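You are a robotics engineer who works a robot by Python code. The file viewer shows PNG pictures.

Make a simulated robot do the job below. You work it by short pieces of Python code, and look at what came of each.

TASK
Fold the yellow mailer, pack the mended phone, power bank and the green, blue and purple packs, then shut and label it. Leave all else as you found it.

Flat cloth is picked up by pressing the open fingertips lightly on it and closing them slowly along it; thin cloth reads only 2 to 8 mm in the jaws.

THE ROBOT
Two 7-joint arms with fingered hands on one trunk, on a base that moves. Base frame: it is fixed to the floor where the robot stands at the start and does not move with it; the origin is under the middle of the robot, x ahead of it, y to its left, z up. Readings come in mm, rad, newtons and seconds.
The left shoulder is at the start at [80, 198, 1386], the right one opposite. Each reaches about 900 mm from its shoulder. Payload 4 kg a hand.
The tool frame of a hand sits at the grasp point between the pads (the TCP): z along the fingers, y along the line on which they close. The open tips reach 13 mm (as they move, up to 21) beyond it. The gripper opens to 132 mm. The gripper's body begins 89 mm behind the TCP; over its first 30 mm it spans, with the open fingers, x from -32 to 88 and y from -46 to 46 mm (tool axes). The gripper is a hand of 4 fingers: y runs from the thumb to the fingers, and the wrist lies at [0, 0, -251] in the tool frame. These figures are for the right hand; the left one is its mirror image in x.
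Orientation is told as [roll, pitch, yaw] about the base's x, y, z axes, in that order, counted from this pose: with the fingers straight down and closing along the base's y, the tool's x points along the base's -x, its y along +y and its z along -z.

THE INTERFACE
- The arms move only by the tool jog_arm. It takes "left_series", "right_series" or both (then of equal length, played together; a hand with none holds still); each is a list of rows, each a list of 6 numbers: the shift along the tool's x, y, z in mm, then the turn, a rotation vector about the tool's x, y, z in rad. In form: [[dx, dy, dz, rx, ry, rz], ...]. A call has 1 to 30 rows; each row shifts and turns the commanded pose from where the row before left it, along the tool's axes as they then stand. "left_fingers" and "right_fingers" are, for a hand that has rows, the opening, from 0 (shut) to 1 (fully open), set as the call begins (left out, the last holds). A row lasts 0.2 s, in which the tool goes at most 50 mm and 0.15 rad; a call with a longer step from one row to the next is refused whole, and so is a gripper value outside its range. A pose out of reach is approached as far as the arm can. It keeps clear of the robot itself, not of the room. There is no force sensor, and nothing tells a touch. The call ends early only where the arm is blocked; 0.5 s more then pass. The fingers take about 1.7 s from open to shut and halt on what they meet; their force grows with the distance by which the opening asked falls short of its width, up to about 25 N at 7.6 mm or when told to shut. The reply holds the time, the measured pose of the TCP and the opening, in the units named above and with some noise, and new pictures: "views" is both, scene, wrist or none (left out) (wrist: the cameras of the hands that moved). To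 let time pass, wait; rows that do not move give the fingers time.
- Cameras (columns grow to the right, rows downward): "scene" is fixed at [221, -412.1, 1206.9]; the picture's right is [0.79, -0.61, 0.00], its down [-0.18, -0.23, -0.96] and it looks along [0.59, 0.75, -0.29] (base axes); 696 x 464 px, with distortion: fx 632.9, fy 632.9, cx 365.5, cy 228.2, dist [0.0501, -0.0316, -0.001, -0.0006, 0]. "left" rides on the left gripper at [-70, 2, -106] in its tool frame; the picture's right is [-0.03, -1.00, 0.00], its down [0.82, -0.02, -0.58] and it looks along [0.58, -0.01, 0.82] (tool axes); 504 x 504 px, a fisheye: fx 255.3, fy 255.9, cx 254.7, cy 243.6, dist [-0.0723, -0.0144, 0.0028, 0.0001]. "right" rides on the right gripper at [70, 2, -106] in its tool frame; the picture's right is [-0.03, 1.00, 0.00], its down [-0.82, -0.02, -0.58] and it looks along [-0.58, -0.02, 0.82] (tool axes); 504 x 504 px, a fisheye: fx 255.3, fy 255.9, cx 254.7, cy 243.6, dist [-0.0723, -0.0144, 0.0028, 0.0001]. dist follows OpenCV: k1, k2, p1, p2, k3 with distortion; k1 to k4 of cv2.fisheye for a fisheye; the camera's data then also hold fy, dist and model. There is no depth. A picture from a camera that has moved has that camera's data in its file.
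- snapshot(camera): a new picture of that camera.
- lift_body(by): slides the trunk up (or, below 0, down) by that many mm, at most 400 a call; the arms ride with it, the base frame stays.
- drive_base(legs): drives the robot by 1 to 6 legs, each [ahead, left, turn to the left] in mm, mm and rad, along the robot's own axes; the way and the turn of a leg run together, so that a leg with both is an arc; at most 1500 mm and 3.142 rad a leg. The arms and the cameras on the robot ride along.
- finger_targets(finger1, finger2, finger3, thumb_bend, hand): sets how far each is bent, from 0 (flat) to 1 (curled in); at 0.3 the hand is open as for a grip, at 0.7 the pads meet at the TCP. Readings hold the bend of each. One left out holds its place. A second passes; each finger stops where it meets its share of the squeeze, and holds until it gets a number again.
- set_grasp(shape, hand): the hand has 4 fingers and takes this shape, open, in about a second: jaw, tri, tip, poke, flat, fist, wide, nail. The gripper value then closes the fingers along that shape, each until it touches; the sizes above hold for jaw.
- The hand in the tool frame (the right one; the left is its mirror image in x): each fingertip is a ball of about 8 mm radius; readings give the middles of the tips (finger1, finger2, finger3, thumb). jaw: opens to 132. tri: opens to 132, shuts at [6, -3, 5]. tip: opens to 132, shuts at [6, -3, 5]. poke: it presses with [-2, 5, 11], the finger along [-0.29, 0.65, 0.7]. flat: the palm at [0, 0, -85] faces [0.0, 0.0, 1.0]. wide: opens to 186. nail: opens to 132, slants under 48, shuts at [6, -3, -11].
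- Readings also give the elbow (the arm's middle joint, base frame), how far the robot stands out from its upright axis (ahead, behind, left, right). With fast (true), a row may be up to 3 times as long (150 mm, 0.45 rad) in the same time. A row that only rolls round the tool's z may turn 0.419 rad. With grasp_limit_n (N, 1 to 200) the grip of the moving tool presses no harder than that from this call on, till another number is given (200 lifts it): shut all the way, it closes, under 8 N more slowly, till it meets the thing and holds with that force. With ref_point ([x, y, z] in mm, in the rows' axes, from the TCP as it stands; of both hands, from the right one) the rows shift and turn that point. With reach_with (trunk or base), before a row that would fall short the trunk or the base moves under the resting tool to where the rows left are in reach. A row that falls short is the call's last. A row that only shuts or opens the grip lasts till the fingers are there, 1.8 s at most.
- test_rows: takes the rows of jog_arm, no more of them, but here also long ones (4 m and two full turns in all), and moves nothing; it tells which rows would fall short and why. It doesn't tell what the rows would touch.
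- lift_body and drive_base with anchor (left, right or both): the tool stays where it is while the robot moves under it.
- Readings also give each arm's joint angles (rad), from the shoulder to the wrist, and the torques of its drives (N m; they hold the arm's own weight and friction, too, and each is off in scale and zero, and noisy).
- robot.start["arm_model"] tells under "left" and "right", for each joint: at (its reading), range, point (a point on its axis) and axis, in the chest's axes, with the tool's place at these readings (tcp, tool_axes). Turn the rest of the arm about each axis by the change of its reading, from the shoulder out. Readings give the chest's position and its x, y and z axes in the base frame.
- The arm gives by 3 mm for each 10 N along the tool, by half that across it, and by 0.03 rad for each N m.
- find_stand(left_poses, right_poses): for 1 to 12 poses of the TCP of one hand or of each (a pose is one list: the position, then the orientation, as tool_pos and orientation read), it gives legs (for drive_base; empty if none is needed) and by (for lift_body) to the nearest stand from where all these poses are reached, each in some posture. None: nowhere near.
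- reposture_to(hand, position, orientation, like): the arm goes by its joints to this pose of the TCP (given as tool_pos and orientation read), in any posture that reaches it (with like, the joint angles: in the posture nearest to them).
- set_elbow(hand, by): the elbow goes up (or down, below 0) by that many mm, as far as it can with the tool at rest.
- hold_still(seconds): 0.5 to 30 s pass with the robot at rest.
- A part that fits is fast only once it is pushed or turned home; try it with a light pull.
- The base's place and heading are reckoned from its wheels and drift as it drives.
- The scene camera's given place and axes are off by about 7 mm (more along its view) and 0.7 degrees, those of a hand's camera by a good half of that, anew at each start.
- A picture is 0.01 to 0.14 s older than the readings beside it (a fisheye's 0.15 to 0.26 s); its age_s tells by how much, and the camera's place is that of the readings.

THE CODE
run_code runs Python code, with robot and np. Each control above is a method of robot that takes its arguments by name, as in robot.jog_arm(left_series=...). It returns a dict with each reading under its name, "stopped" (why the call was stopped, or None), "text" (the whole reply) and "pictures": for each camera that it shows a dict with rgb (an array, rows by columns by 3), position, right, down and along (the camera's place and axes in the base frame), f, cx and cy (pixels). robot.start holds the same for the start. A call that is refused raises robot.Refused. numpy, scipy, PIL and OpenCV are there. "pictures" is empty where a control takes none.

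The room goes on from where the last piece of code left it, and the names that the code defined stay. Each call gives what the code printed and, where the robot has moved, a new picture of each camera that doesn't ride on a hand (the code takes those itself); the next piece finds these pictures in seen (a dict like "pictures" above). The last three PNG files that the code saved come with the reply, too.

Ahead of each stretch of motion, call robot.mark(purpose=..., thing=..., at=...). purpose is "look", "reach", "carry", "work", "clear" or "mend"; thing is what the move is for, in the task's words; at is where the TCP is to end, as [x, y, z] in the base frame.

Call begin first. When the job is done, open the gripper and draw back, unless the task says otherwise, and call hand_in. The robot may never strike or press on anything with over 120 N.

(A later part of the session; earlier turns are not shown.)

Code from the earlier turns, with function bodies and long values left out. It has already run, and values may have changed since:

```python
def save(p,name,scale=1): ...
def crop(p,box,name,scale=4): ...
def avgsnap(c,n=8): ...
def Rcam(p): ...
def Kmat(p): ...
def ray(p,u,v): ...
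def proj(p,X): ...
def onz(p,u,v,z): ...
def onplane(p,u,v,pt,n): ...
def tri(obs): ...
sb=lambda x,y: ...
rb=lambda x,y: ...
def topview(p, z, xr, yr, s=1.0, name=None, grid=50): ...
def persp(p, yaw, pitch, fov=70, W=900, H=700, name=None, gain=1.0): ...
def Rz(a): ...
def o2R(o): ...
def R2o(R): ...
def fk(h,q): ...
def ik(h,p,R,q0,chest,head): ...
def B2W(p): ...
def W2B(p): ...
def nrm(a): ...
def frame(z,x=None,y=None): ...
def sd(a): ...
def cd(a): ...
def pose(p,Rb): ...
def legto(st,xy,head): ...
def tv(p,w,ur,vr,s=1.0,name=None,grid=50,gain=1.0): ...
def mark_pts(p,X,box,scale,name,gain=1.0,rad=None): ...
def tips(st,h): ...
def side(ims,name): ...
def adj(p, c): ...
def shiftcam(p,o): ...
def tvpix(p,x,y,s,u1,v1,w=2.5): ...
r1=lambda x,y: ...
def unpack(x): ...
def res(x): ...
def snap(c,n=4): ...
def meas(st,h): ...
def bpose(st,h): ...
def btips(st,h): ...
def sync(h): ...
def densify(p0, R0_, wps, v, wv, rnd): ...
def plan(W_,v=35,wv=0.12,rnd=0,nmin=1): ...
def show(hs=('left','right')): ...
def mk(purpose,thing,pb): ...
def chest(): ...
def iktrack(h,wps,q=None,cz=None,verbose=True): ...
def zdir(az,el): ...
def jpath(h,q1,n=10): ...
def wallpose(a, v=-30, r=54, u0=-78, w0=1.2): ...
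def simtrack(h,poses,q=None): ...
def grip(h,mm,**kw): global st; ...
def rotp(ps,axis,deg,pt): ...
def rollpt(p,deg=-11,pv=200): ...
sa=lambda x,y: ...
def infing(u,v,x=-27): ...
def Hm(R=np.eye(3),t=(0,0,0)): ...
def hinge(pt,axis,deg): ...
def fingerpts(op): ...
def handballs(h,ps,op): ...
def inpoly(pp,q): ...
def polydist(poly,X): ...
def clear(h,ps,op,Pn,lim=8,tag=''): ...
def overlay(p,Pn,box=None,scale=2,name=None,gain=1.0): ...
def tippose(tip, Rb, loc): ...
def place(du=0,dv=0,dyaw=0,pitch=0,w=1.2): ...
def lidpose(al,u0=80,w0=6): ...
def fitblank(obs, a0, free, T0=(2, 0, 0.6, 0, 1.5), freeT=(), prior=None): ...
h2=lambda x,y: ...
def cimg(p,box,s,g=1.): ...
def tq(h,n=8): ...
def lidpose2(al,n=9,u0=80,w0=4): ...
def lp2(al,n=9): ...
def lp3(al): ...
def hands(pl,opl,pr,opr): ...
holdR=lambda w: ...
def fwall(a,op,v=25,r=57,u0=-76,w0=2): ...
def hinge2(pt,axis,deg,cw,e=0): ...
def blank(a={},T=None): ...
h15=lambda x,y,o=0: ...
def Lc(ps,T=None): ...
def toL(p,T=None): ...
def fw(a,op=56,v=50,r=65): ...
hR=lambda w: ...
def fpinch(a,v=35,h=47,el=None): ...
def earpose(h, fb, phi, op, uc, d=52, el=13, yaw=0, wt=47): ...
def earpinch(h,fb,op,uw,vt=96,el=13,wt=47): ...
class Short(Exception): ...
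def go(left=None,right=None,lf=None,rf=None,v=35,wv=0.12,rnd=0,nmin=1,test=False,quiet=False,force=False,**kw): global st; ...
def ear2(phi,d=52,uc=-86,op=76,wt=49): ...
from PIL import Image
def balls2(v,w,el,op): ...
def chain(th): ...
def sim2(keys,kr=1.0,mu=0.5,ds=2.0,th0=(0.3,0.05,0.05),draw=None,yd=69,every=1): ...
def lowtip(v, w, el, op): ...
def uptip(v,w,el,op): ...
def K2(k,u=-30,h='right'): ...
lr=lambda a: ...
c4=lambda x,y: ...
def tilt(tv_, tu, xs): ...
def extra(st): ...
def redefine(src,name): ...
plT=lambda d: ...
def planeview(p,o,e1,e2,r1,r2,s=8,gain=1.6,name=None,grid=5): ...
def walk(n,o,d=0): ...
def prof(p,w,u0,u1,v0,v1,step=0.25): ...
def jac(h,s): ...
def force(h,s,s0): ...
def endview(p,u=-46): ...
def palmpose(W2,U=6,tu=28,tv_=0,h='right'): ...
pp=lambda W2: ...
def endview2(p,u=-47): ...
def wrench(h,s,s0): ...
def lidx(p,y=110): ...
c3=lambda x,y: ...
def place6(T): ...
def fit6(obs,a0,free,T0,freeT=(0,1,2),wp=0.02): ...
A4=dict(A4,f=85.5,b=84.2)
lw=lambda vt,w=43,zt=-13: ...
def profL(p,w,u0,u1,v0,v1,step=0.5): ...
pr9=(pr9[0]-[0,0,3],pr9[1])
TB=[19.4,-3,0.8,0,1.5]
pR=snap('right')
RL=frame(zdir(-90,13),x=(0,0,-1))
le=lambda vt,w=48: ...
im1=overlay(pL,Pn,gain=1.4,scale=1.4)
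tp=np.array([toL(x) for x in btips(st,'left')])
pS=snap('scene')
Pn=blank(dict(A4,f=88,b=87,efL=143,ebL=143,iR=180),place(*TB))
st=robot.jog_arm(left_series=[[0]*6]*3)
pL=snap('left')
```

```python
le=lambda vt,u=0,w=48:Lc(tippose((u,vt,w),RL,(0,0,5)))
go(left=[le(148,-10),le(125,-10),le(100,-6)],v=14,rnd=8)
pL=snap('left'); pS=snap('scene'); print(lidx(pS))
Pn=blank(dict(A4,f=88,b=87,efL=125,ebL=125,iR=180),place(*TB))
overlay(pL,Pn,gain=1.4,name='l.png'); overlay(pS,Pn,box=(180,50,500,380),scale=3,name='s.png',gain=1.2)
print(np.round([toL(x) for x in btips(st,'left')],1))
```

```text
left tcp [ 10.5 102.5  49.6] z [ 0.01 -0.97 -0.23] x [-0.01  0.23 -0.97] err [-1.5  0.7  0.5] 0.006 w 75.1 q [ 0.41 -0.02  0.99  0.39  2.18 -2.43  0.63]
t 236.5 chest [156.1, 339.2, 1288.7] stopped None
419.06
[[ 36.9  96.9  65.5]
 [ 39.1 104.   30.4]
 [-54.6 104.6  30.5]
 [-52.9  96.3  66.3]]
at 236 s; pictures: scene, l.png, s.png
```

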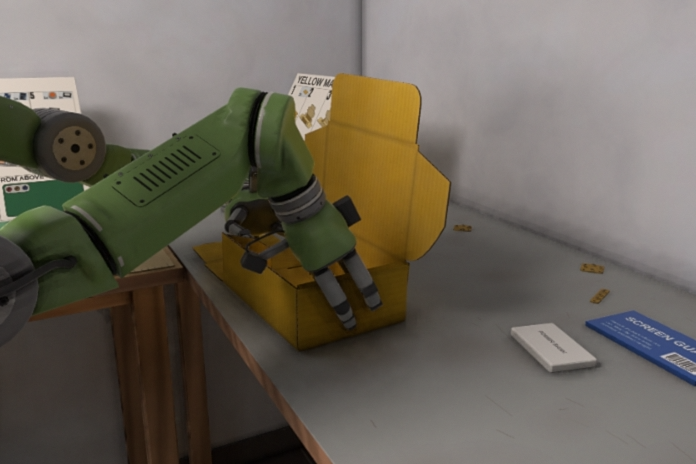

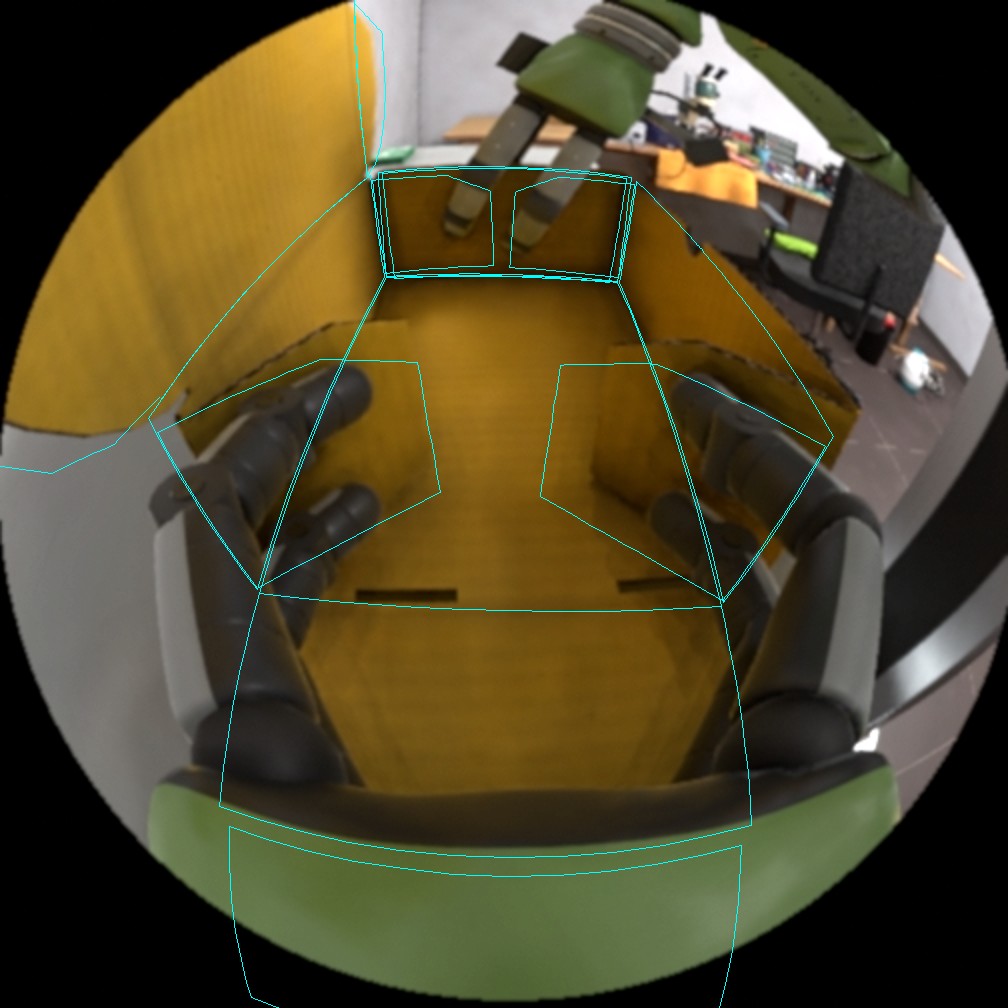

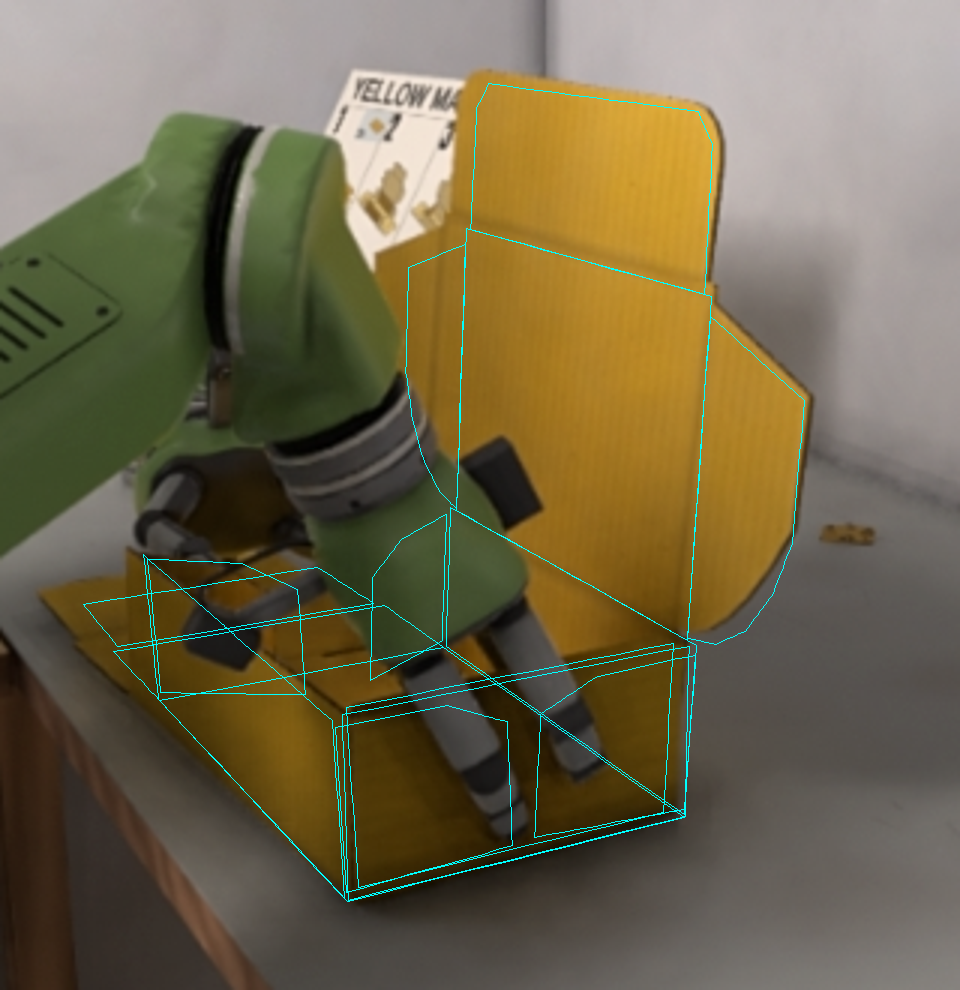

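```python
go(left=[le(86,-11)],v=7,quiet=True)
pL=snap('left',2); im1=overlay(pL,Pn,gain=1.4,scale=1.4)
mk('clear','yellow mailer: left ears',le(150,-12)[0])
go(left=[le(125,-12),le(150,-12,45)],v=16,quiet=True)
st=robot.jog_arm(left_series=[[0]*6],left_fingers=1.0)
pL=snap('left'); pS=snap('scene'); print(lidx(pS)); show()
Pn=blank(dict(A4,f=88,b=87,efL=78,ebL=78,iR=180),place(*TB))
side([im1,overlay(pL,Pn,gain=1.4,scale=1.4)],'l.png'); overlay(pS,Pn,box=(180,50,500,380),scale=3,name='s.png',gain=1.2)
print(np.round([toL(x) for x in btips(st,'left')],1))
```

```text
417.67
left tcp [  3.2 152.6  47.2] z [ 0.02 -0.97 -0.23] x [-0.01  0.23 -0.97] err [-2.   0.9  1.1] 0.008 w 185.5 q [ 0.52  0.08  0.96  0.27  2.25 -2.59  0.67]
right tcp [  26.8 -114.6   35.8] z [ 0.45  0.   -0.89] x [-0.88  0.16 -0.44] err [-0.7  1.8  7. ] 0.009 w 21.5 q [-0.33 -0.52  1.12  1.36  0.44 -1.84 -0.53]
t 240.9 chest [156.3, 339.4, 1288.7] stopped None
[[  87.3  164.4   67.1]
 [  88.   173.5   32.6]
 [-115.7  172.5   33.2]
 [-115.7  164.5   69.2]]
at 241 s; pictures: scene, l.png, s.png
```

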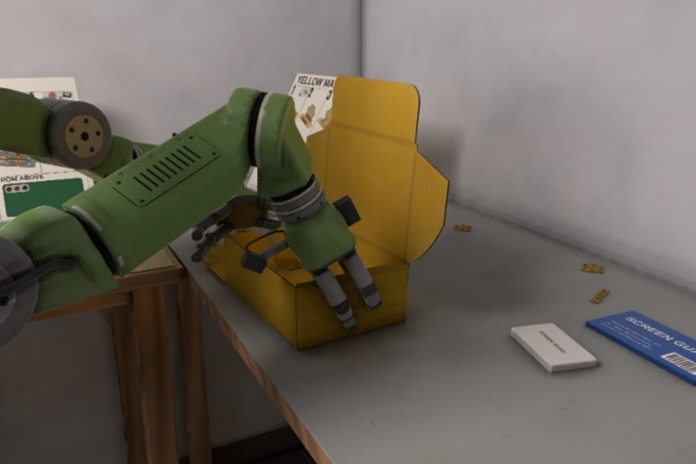

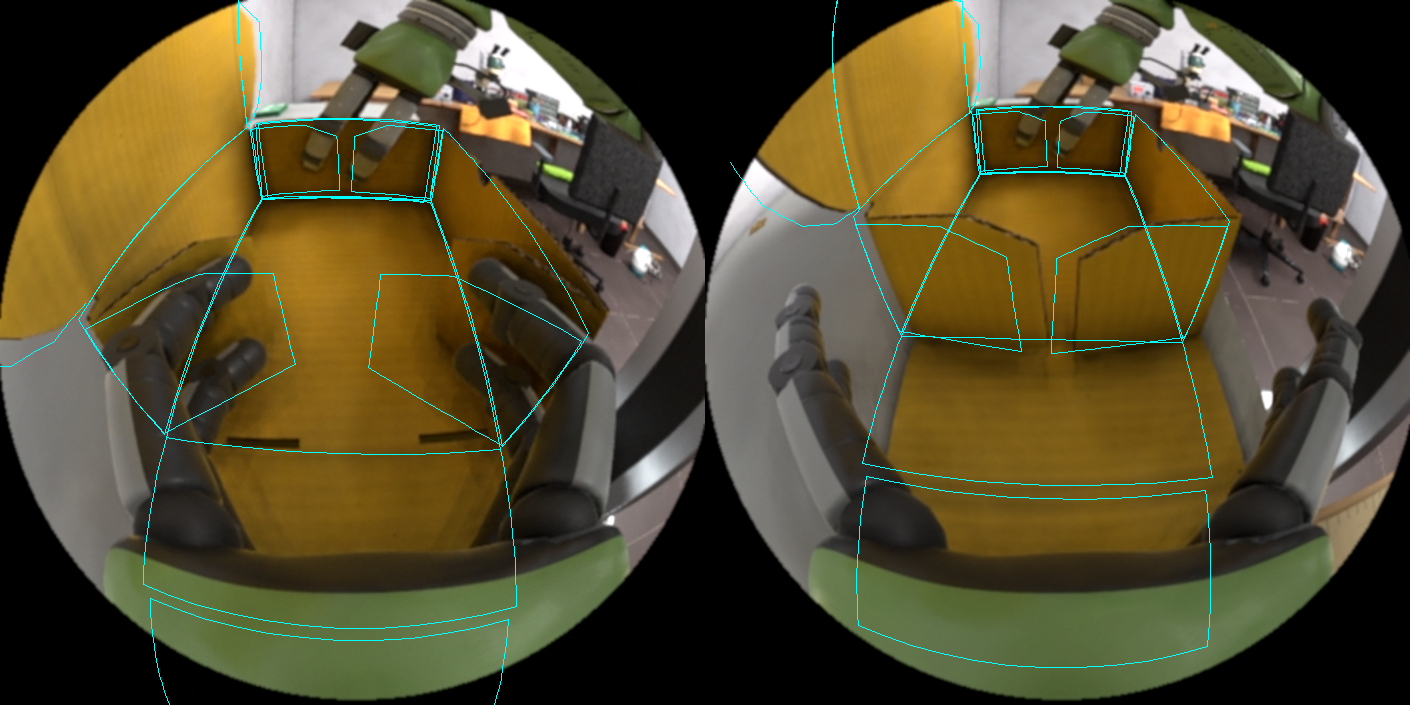

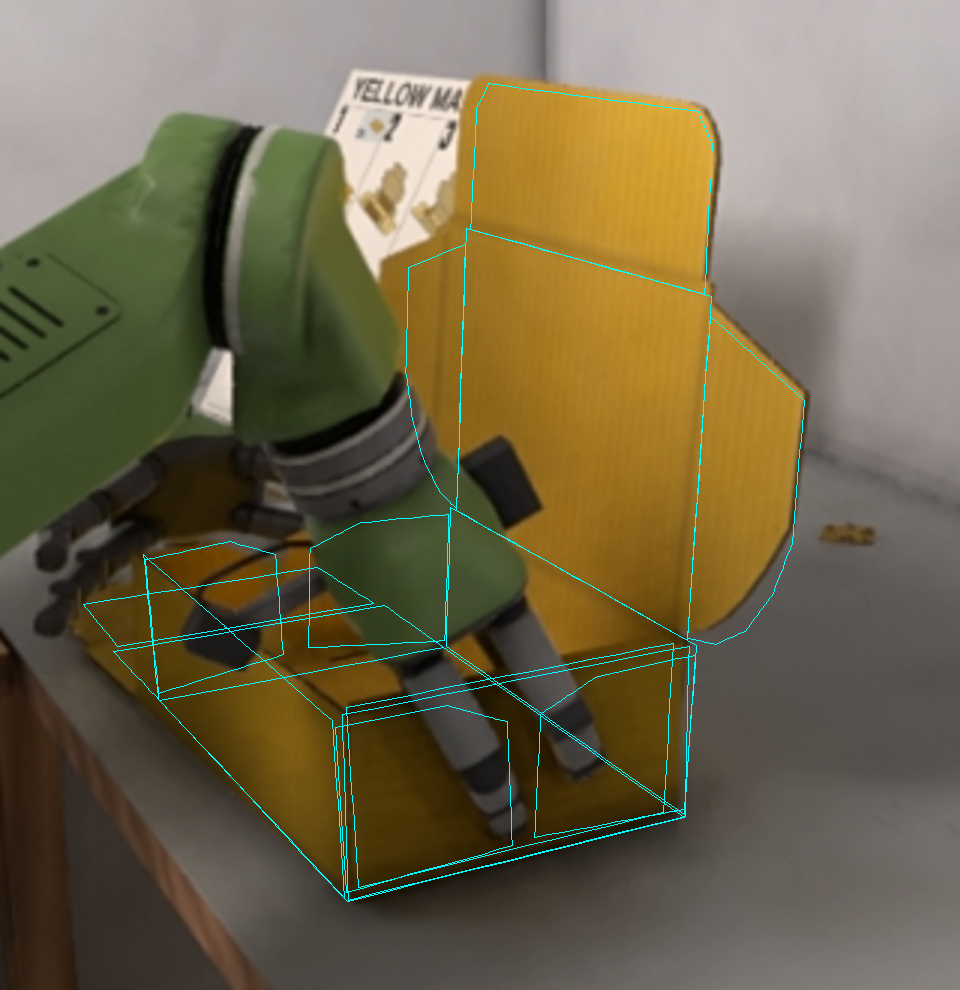

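```python
import inspect
pS=snap('scene');pL=snap('left');pR=snap('right')
save(pS,'s.png') if False else None
Image.fromarray(pS['rgb']).resize((1392,928),Image.LANCZOS).save('s.png')
Image.fromarray(pL['rgb']).resize((1008,1008),Image.LANCZOS).save('l.png')
Image.fromarray(pR['rgb']).resize((1008,1008),Image.LANCZOS).save('r.png')
show()
print(A4,TB)
```

```text
left tcp [  3.2 152.6  47.2] z [ 0.02 -0.97 -0.23] x [-0.01  0.23 -0.97] err [-2.   0.9  1.1] 0.008 w 185.5 q [ 0.52  0.08  0.96  0.27  2.25 -2.59  0.67]
right tcp [  26.8 -114.6   35.8] z [ 0.45  0.   -0.89] x [-0.88  0.16 -0.44] err [-0.7  1.8  7. ] 0.009 w 21.5 q [-0.33 -0.52  1.12  1.36  0.44 -1.84 -0.53]
t 240.9 chest [156.3, 339.4, 1288.7] stopped None
{'b': 84.2, 'f': 85.5, 'cw': 4, 'ebR': 90, 'efR': 90, 'lid': 0, 'sR': 90, 'iR': 156} [19.4, -3, 0.8, 0, 1.5]
at 241 s; pictures: s.png, l.png, r.png
```

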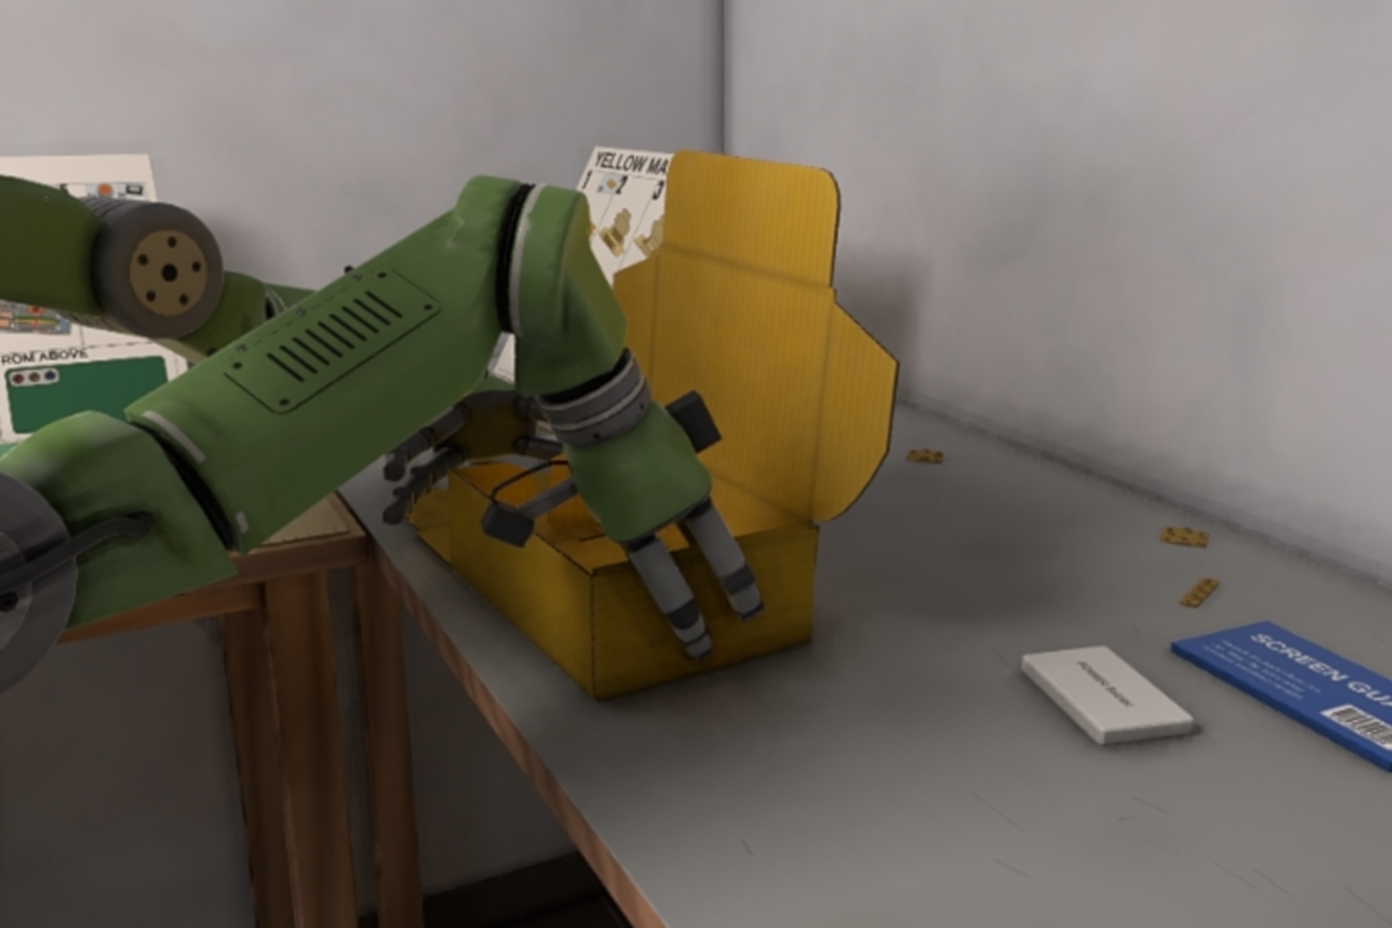

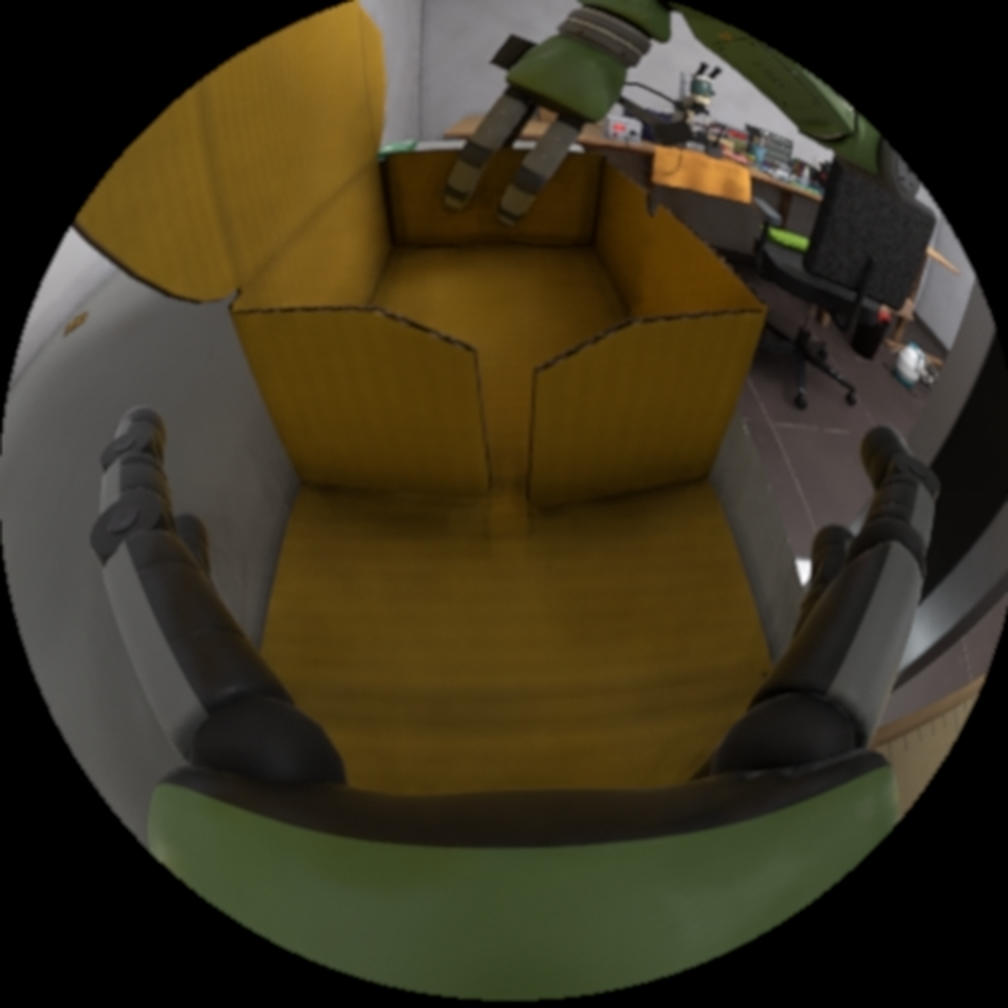

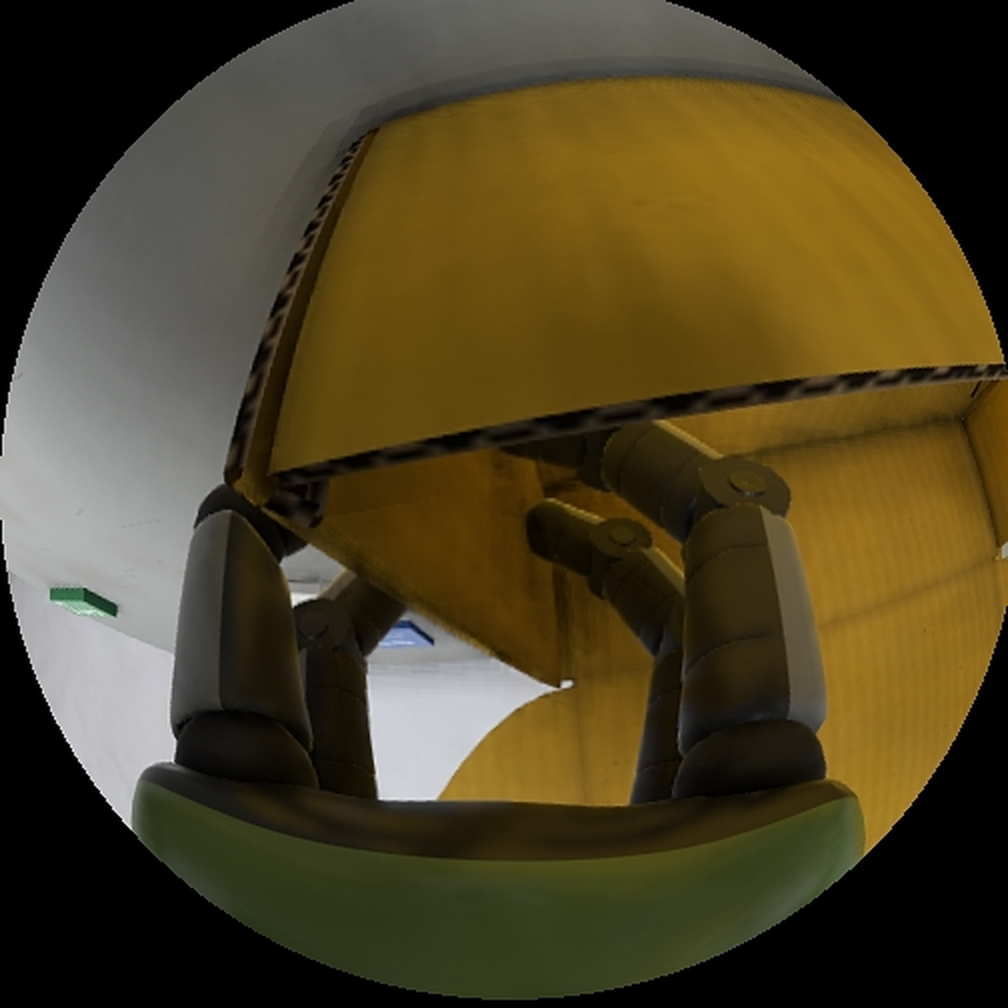

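```python
H_=lambda x:(x-0.5)/2
obsA=[(pL,'base',2,H_(299),H_(484)),(pL,'base',3,H_(712),H_(479)),(pL,'ebL',4,H_(234),H_(311)),(pL,'efL',4,H_(765),H_(309)),
      (pL,'ebL',3,H_(381),H_(311)),(pL,'efL',3,H_(636),H_(322)),(pL,'ebL',2,H_(476),H_(351)),(pL,'efL',2,H_(536),H_(371)),(pL,'ebL',1,H_(491),H_(488)),(pL,'efL',1,H_(529),H_(500)),
      (pS,'base',0,H_(597),H_(697)),(pS,'base',1,H_(811),H_(641)),(pS,'sR',1,H_(594),H_(572)),(pS,'f',2,H_(449),H_(470))]
a0=dict(A4,ebL=82,efL=82,iR=180)
A5,T5=fit6(obsA,a0,['b','f','ebL','efL'],[12,-3,4,0,1.5,0],freeT=(0,1,2,3,5))
overlay(pL,blank(A5,place6(T5)),scale=2,name='l.png',gain=1.5)
overlay(pS,blank(A5,place6(T5)),box=(180,50,480,380),scale=3,name='s.png',gain=1.3)
```

```text
{'b': 87.0, 'f': 90.4, 'ebL': 82.2, 'efL': 78.3} [14.6 -2.   3.9  0.1  1.5  1. ] res [ 0.8  1.5 -2.5  0.1  0.9  3.2 -0.8  2.2 -1.3 -0.1 -1.3 -0.9  1.5 -0.4
  0.8 -0.7 -0.3  0.3  0.   3.5 -0.5  3.9  0.9  1.6  0.1  4.6 -1.1 -0.2]
at 241 s; pictures: l.png, s.png
```

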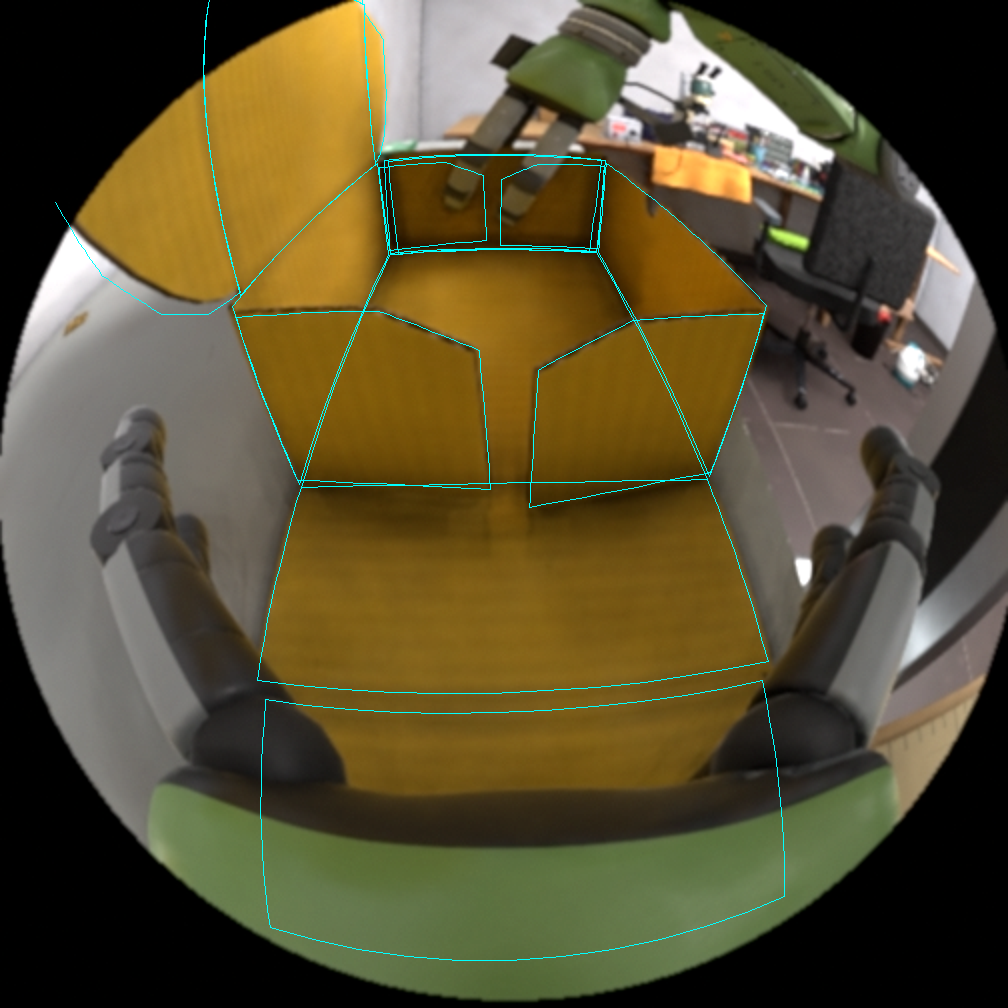

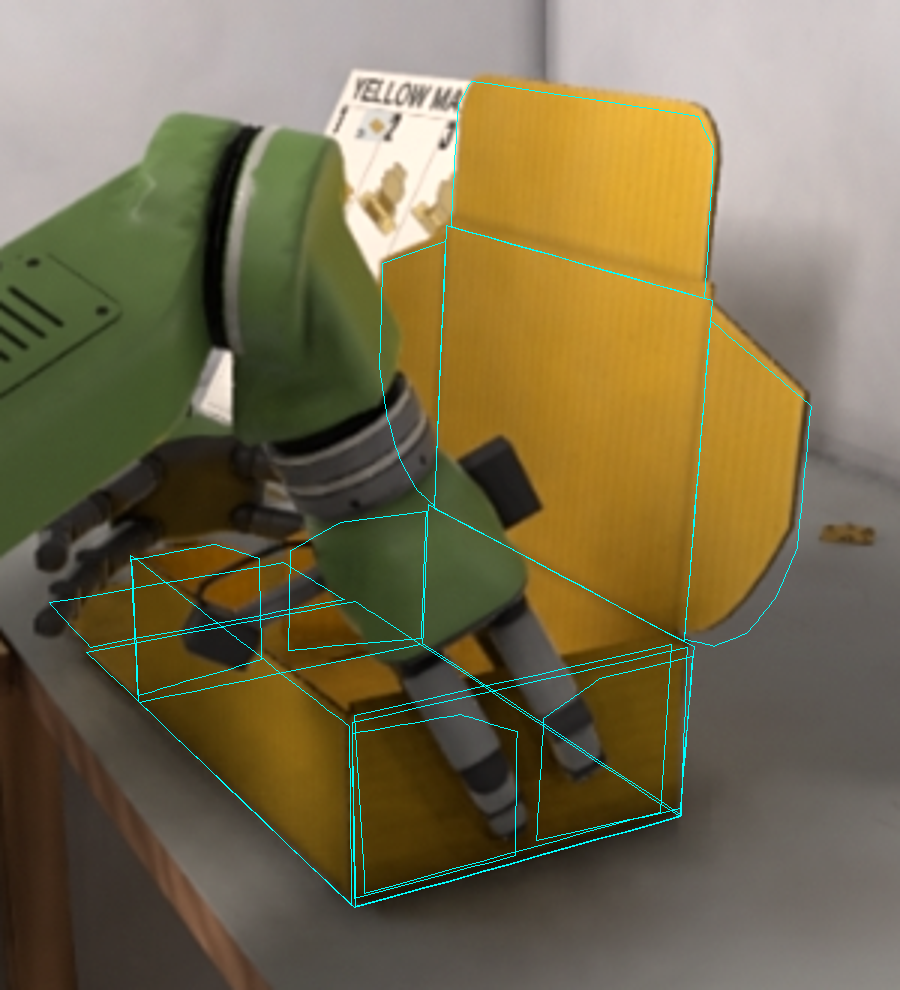

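```python
pw,Rw_=meas(st,'left')
for nm_,(a,b) in dict(base=(265,745),j1=(128,530),j2=(132,462),tip=(141,428),baseR=(797,735),j1R=(893,545),j2R=(905,485),tipR=(886,447)).items():
    X=onplane(pL,H_(a),H_(b),pw+Rw_@np.array([-18,0,0]),Rw_[:,0]); print(nm_,((X-pw)@Rw_).round(1))
print(btips(st,'left'))
crop(pL,(30,180,190,400),'l.png',scale=5)
```

```text
base [-18.   31.5 -84.9]
j1 [-18.   78.5 -49.1]
j2 [-18.   96.8 -24. ]
tip [-18.  107.5  -6. ]
baseR [-18.  -32.1 -84.6]
j1R [-18.  -74.1 -50.5]
j2R [-18.  -97.4 -28.7]
tipR [ -18.  -105.    -9.3]
[[104.4  162.65  67.09]
 [104.99 171.68  32.64]
 [-98.68 167.91  33.18]
 [-98.58 159.86  69.2 ]]
at 241 s; pictures: l.png
```

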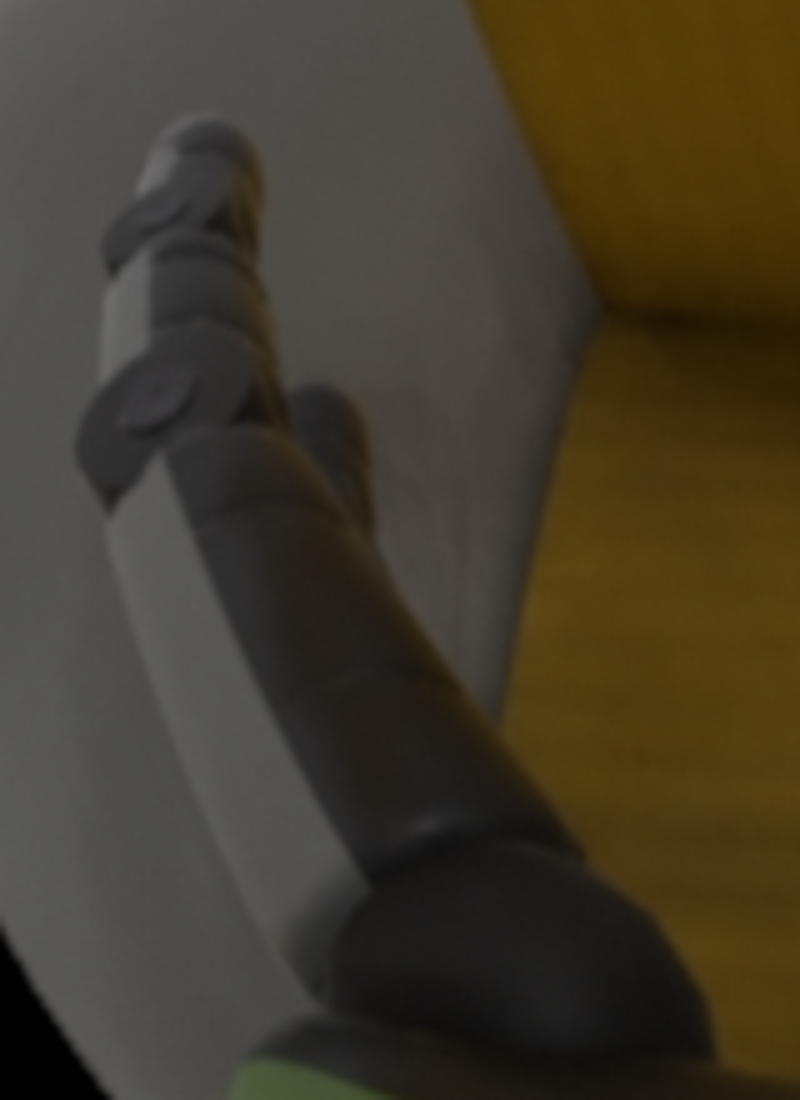

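```python
TB=[14.6,-2,3.9,0,1.5]
gL=Lc(tippose((0,113,43),RL,(0,0,-3)))
print(gL[0])
mk('reach','yellow mailer (hold front and back walls)',gL[0])
go(left=[gL],v=25)
stL0=st
mk('work','yellow mailer (hold front and back walls upright)',gL[0])
st=robot.jog_arm(left_series=[[0,0,0,0,0,0]]*4,left_fingers=150/186)
show()
print(btips(st,'left'),btips(st,'right'))
pS=snap('scene');pL=snap('left');pR=snap('right')
print(lidx(pS))
Image.fromarray(pS['rgb']).resize((1392,928),Image.LANCZOS).save('s.png')
Image.fromarray(pL['rgb']).resize((1008,1008),Image.LANCZOS).save('l.png')
Image.fromarray(pR['rgb']).resize((1008,1008),Image.LANCZOS).save('r.png')
```

```text
[  7.11 107.82  42.33]
left tcp [  5.4 107.8  44.2] z [ 0.07 -0.97 -0.23] x [-0.02  0.23 -0.97] err [-1.7 -0.   1.9] 0.008 w 186.2 q [ 0.44 -0.09  1.02  0.43  2.15 -2.38  0.6 ]
t 241.8 chest [156.1, 339.1, 1288.7] stopped None
left tcp [  4.9 110.3  43.3] z [ 0.06 -0.97 -0.23] x [-0.02  0.23 -0.97] err [-2.2  2.4  1. ] 0.005 w 157.4 q [ 0.44 -0.08  1.02  0.42  2.15 -2.38  0.6 ]
right tcp [  26.8 -114.9   35.7] z [ 0.45  0.   -0.89] x [-0.88  0.16 -0.44] err [-0.7  1.5  6.9] 0.008 w 21.5 q [-0.33 -0.52  1.12  1.36  0.44 -1.84 -0.53]
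t 243.5 chest [156.4, 339.7, 1288.7] stopped None
[[ 87.49 114.22  61.  ]
 [ 87.37 120.81  25.67]
 [-78.06 109.8   25.9 ]
 [-76.09 102.56  62.79]] [[   9.34 -107.89   31.3 ]
 [  45.72 -106.52   42.14]
 [  42.35 -126.24   41.44]
 [  10.29 -128.19   24.49]]
Traceback (most recent call last):
  File "code140", line 12, in <module>
    print(lidx(pS))
          ~~~~^^^^
  File "code116", line 9, in lidx
    row=p['rgb'][y-3:y+4].astype(float).mean(0); ye=row[:,0]-row[:,2]; xs=np.arange(400,450); d=ye[xs]; i=np.where(d>d[:8].mean()/2)[0].max(); return round(xs[i]+(d[i]-d[:8].mean()/2)/(d[i]-d[i+1]),2)
                                                                                                                                                                                              ~^^^^^
IndexError: index 50 is out of bounds for axis 0 with size 50
at 244 s; pictures: scene
```

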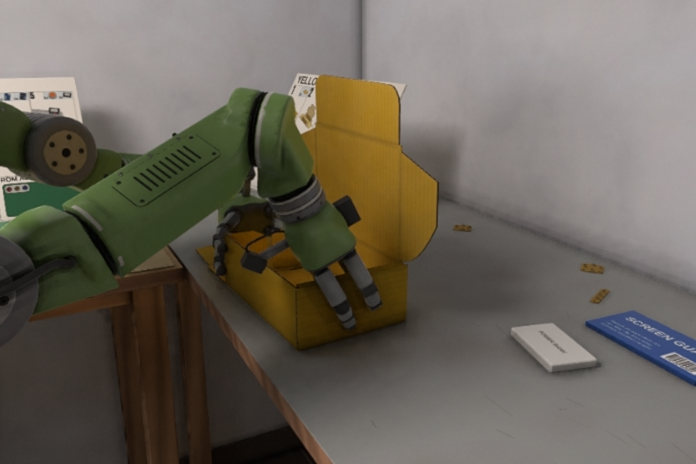

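```python
Image.fromarray(np.clip(pL['rgb']*1.6,0,255).astype(np.uint8)).resize((1008,1008),Image.LANCZOS).save('l.png')
Image.fromarray(np.clip(pR['rgb']*1.6,0,255).astype(np.uint8)).resize((1008,1008),Image.LANCZOS).save('r.png')
print(W2B(pR['position']),W2B(pL['position']))
planeview(pR,(-48,0,0),(0,-1,0),(0,0,1),(100,135),(62,92),s=22,gain=3.0,name='e.png')
```

```text
[-84.66 -99.76 100.86] [  2.94 198.34 133.63]
at 244 s; pictures: l.png, r.png, e.png
```

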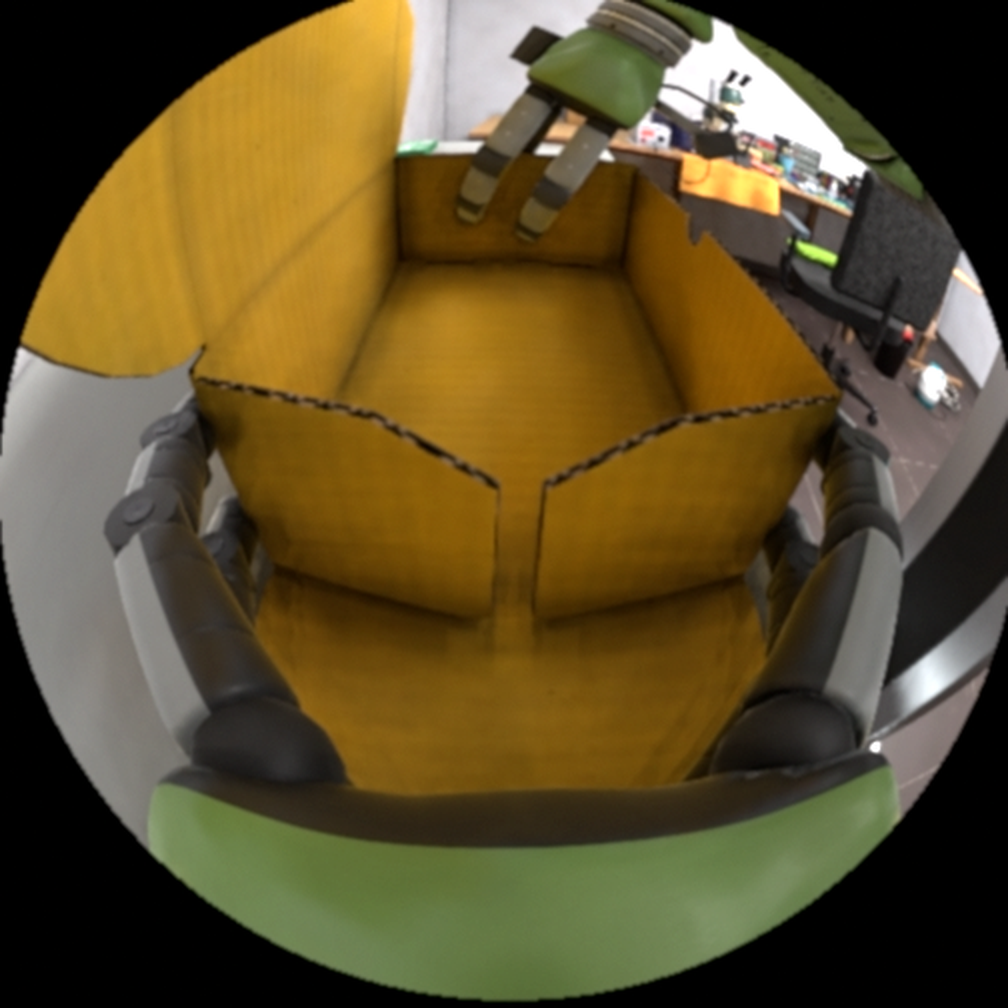

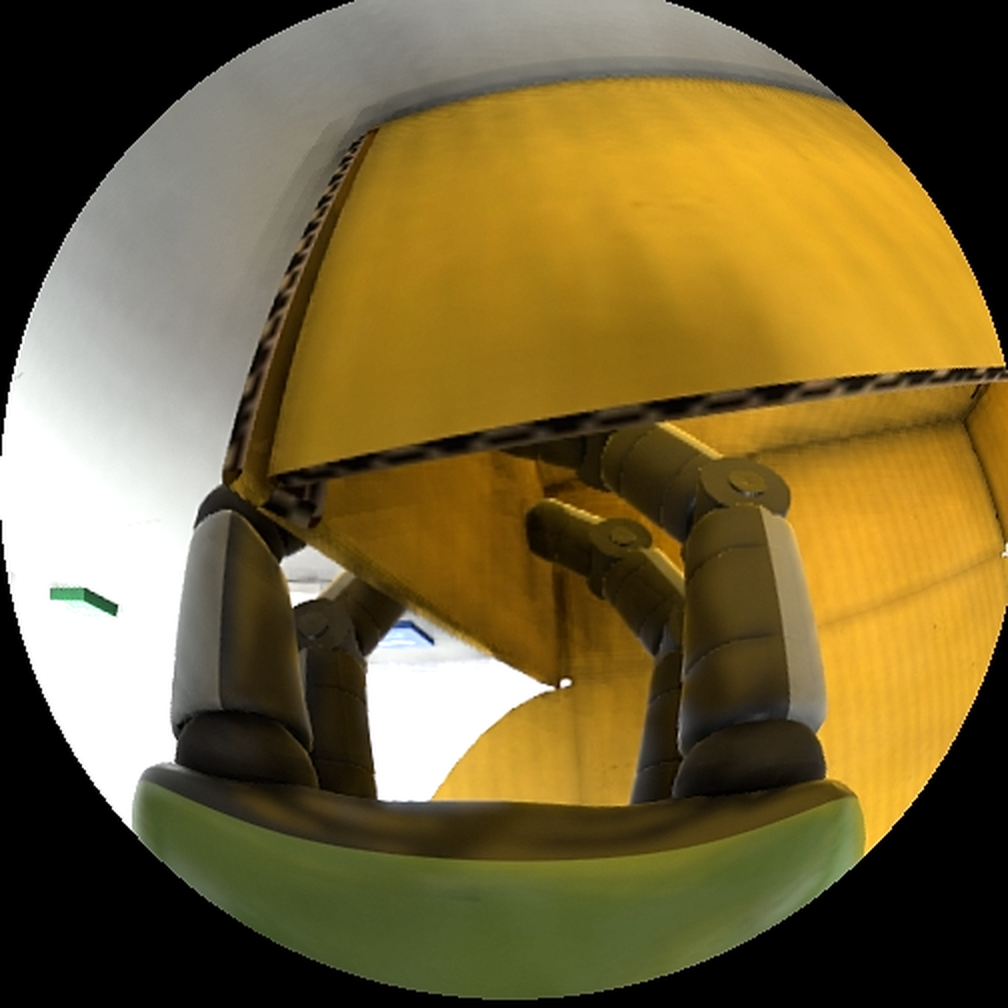

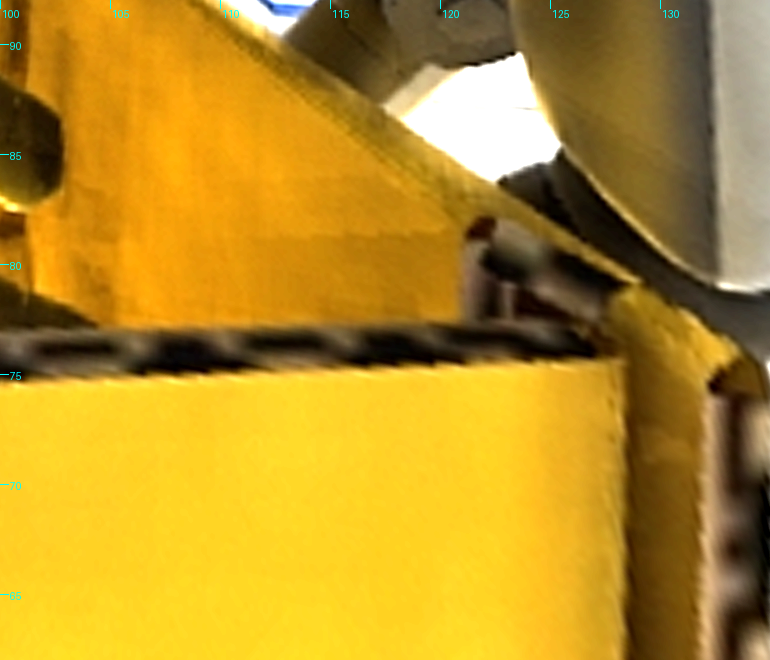

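```python
pS_a,pL_a,pR_a=pS,pL,pR
pp=palmpose(37,U=20,tu=42,tv_=-1)
print(pp[0],toL(bpose(st,'right')[0]))
Pn=blank(dict(A5,b=91,f=91),place6([TB[0],TB[1],TB[2],0,1.3,0]))
clear('right',pp,24,{k:Pn[k] for k in ('f','b','lid','wR','base')},lim=12)
clear('right',palmpose(29,U=20,tu=42,tv_=-1),8,{k:Pn[k] for k in ('f','b','lid','wR','base')},lim=12)
go(right=[pp],test=True)
print(st['text'])
print(list(st.keys()))
```

```text
[  41.08 -115.99   38.49] [   4.53 -113.5    35.7 ]
 right [  41. -116.   38.] f:cam:3 TABLE:tip-y+x:14
 right [  41. -116.   30.] f:cam:-2 base:tip+y+x:4 TABLE:tip-y+x:7
3 rows every row is in reach
time: 243.5
left_tool_pos: [661.1, 391.6, 893.3]
left_orientation: [-0.021, -1.342, -1.65]
left_gripper_width: 157.4
left_shape: wide
left_bend: [0.23, 0.22, 0.22, 0.07]
left_fingertips: [[-18.0, 82.6, -2.5], [17.9, 83.1, -0.9], [18.5, -82.7, -1.0], [-19.1, -81.4, -2.2]]
left_joint angles: [0.442, -0.084, 1.019, 0.422, 2.154, -2.384, 0.599]
left_joint torques: [-0.72, 10.65, 11.14, 4.73, 0.71, 0.24, -0.02]
left_elbow: [405.7, 556.7, 1052.1]
right_tool_pos: [645.2, 165.9, 885.7]
right_orientation: [0.079, -0.458, -0.343]
right_gripper_width: 21.5
right_shape: jaw
right_bend: [0.74, 0.69, 0.71, 0.63]
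right_fingertips: [[18.5, 4.2, -3.9], [-18.2, 11.4, 2.7], [-18.0, -8.6, 1.8], [17.5, -16.2, 2.6]]
right_joint angles: [-0.332, -0.517, 1.122, 1.363, 0.442, -1.845, -0.529]
right_joint torques: [-1.64, 3.98, 4.22, 3.31, 0.65, -0.09, 0.38]
right_elbow: [242.3, 137.4, 1026.4]
left joints allow a turn about the tool's z of: [3.84, -2.618]
trunk travel left (down, up): [-699.0, 141.0]
robot x, y, heading: [154.6, 338.0, -0.17]
stands out: [582.0, 275.0, 440.0, 293.0]
chest position: [156.4, 339.7, 1288.7]
chest axes: [[0.9851, -0.172, -0.0005], [0.172, 0.9851, -0.0011], [0.0007, 0.001, 1.0]]
['stopped', 'text', 'time', 'left_tool_pos', 'left_orientation', 'left_gripper_width', 'left_shape', 'left_bend', 'left_fingertips', 'left_joint angles', 'left_joint torques', 'left_elbow', 'right_tool_pos', 'right_orientation', 'right_gripper_width', 'right_shape', 'right_bend', 'right_fingertips', 'right_joint angles', 'right_joint torques', 'right_elbow', "left joints allow a turn about the tool's z of", 'trunk travel left (down, up)', 'robot x, y, heading', 'stands out', 'chest position', 'chest axes', 'pictures']
at 244 s; pictures: scene
```

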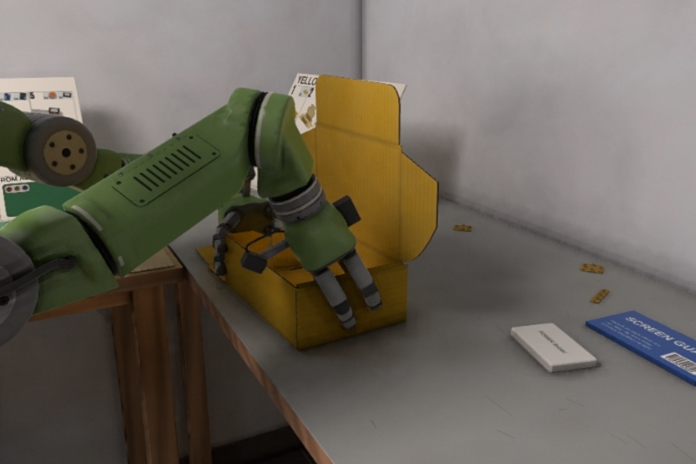

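```python
PPf=lambda W2:palmpose(W2,U=19,tu=42,tv_=-1)
mk('work','yellow mailer (lock right inner wall)',PPf(30)[0])
go(right=[PPf(37)],rf=25,v=20,wv=0.08,nmin=4)
stR0=st
print(btips(st,'right').round(1))
pS1=snap('scene')
go(right=[PPf(30),PPf(20)],v=6,tol=45)
print(force('right',st,stR0),btips(st,'right').round(1))
pS2=snap('scene');pL2=snap('left');pR2=snap('right')
side([Image.fromarray(np.clip(p['rgb']*1.7,0,255).astype(np.uint8)).crop((270,200,430,360)).resize((640,640),Image.BICUBIC) for p in (pS_a,pS2)],'s.png')
Image.fromarray(np.clip(pL2['rgb']*1.8,0,255).astype(np.uint8)).crop((180,10,340,150)).resize((960,840),Image.BICUBIC).save('l.png')
Image.fromarray(np.clip(pR2['rgb']*1.6,0,255).astype(np.uint8)).resize((1008,1008),Image.LANCZOS).save('r.png')
```

```text
right tcp [  39.8 -114.    39.1] z [ 0.66  0.06 -0.75] x [-0.75 -0.03 -0.67] err [-0.3  2.1  0.6] 0.008 w 22.7 q [-0.33 -0.62  0.96  1.58  0.24 -1.43 -0.89]
t 245.2 chest [157.9, 338.2, 1289.4] stopped None
[[  24.3 -107.7   29. ]
 [  54.3 -100.5   48.9]
 [  56.4 -126.    48.1]
 [  29.7 -129.    24.6]]
right tcp [  39.5 -114.5   30.6] z [ 0.67  0.06 -0.74] x [-0.74 -0.03 -0.67] err [-0.6  1.5  9.1] 0.013 w 22.8 q [-0.33 -0.61  0.94  1.56  0.23 -1.39 -0.9 ]
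t 246.3 chest [156.0, 338.1, 1288.9] stopped None
(array([  1.4,   1.8, -14.9]), 15.0) [[  23.6 -108.7   20.4]
 [  53.9 -101.2   40.6]
 [  56.5 -125.4   40.5]
 [  29.4 -129.5   15.9]]
at 246 s; pictures: scene, s.png, l.png, r.png
```

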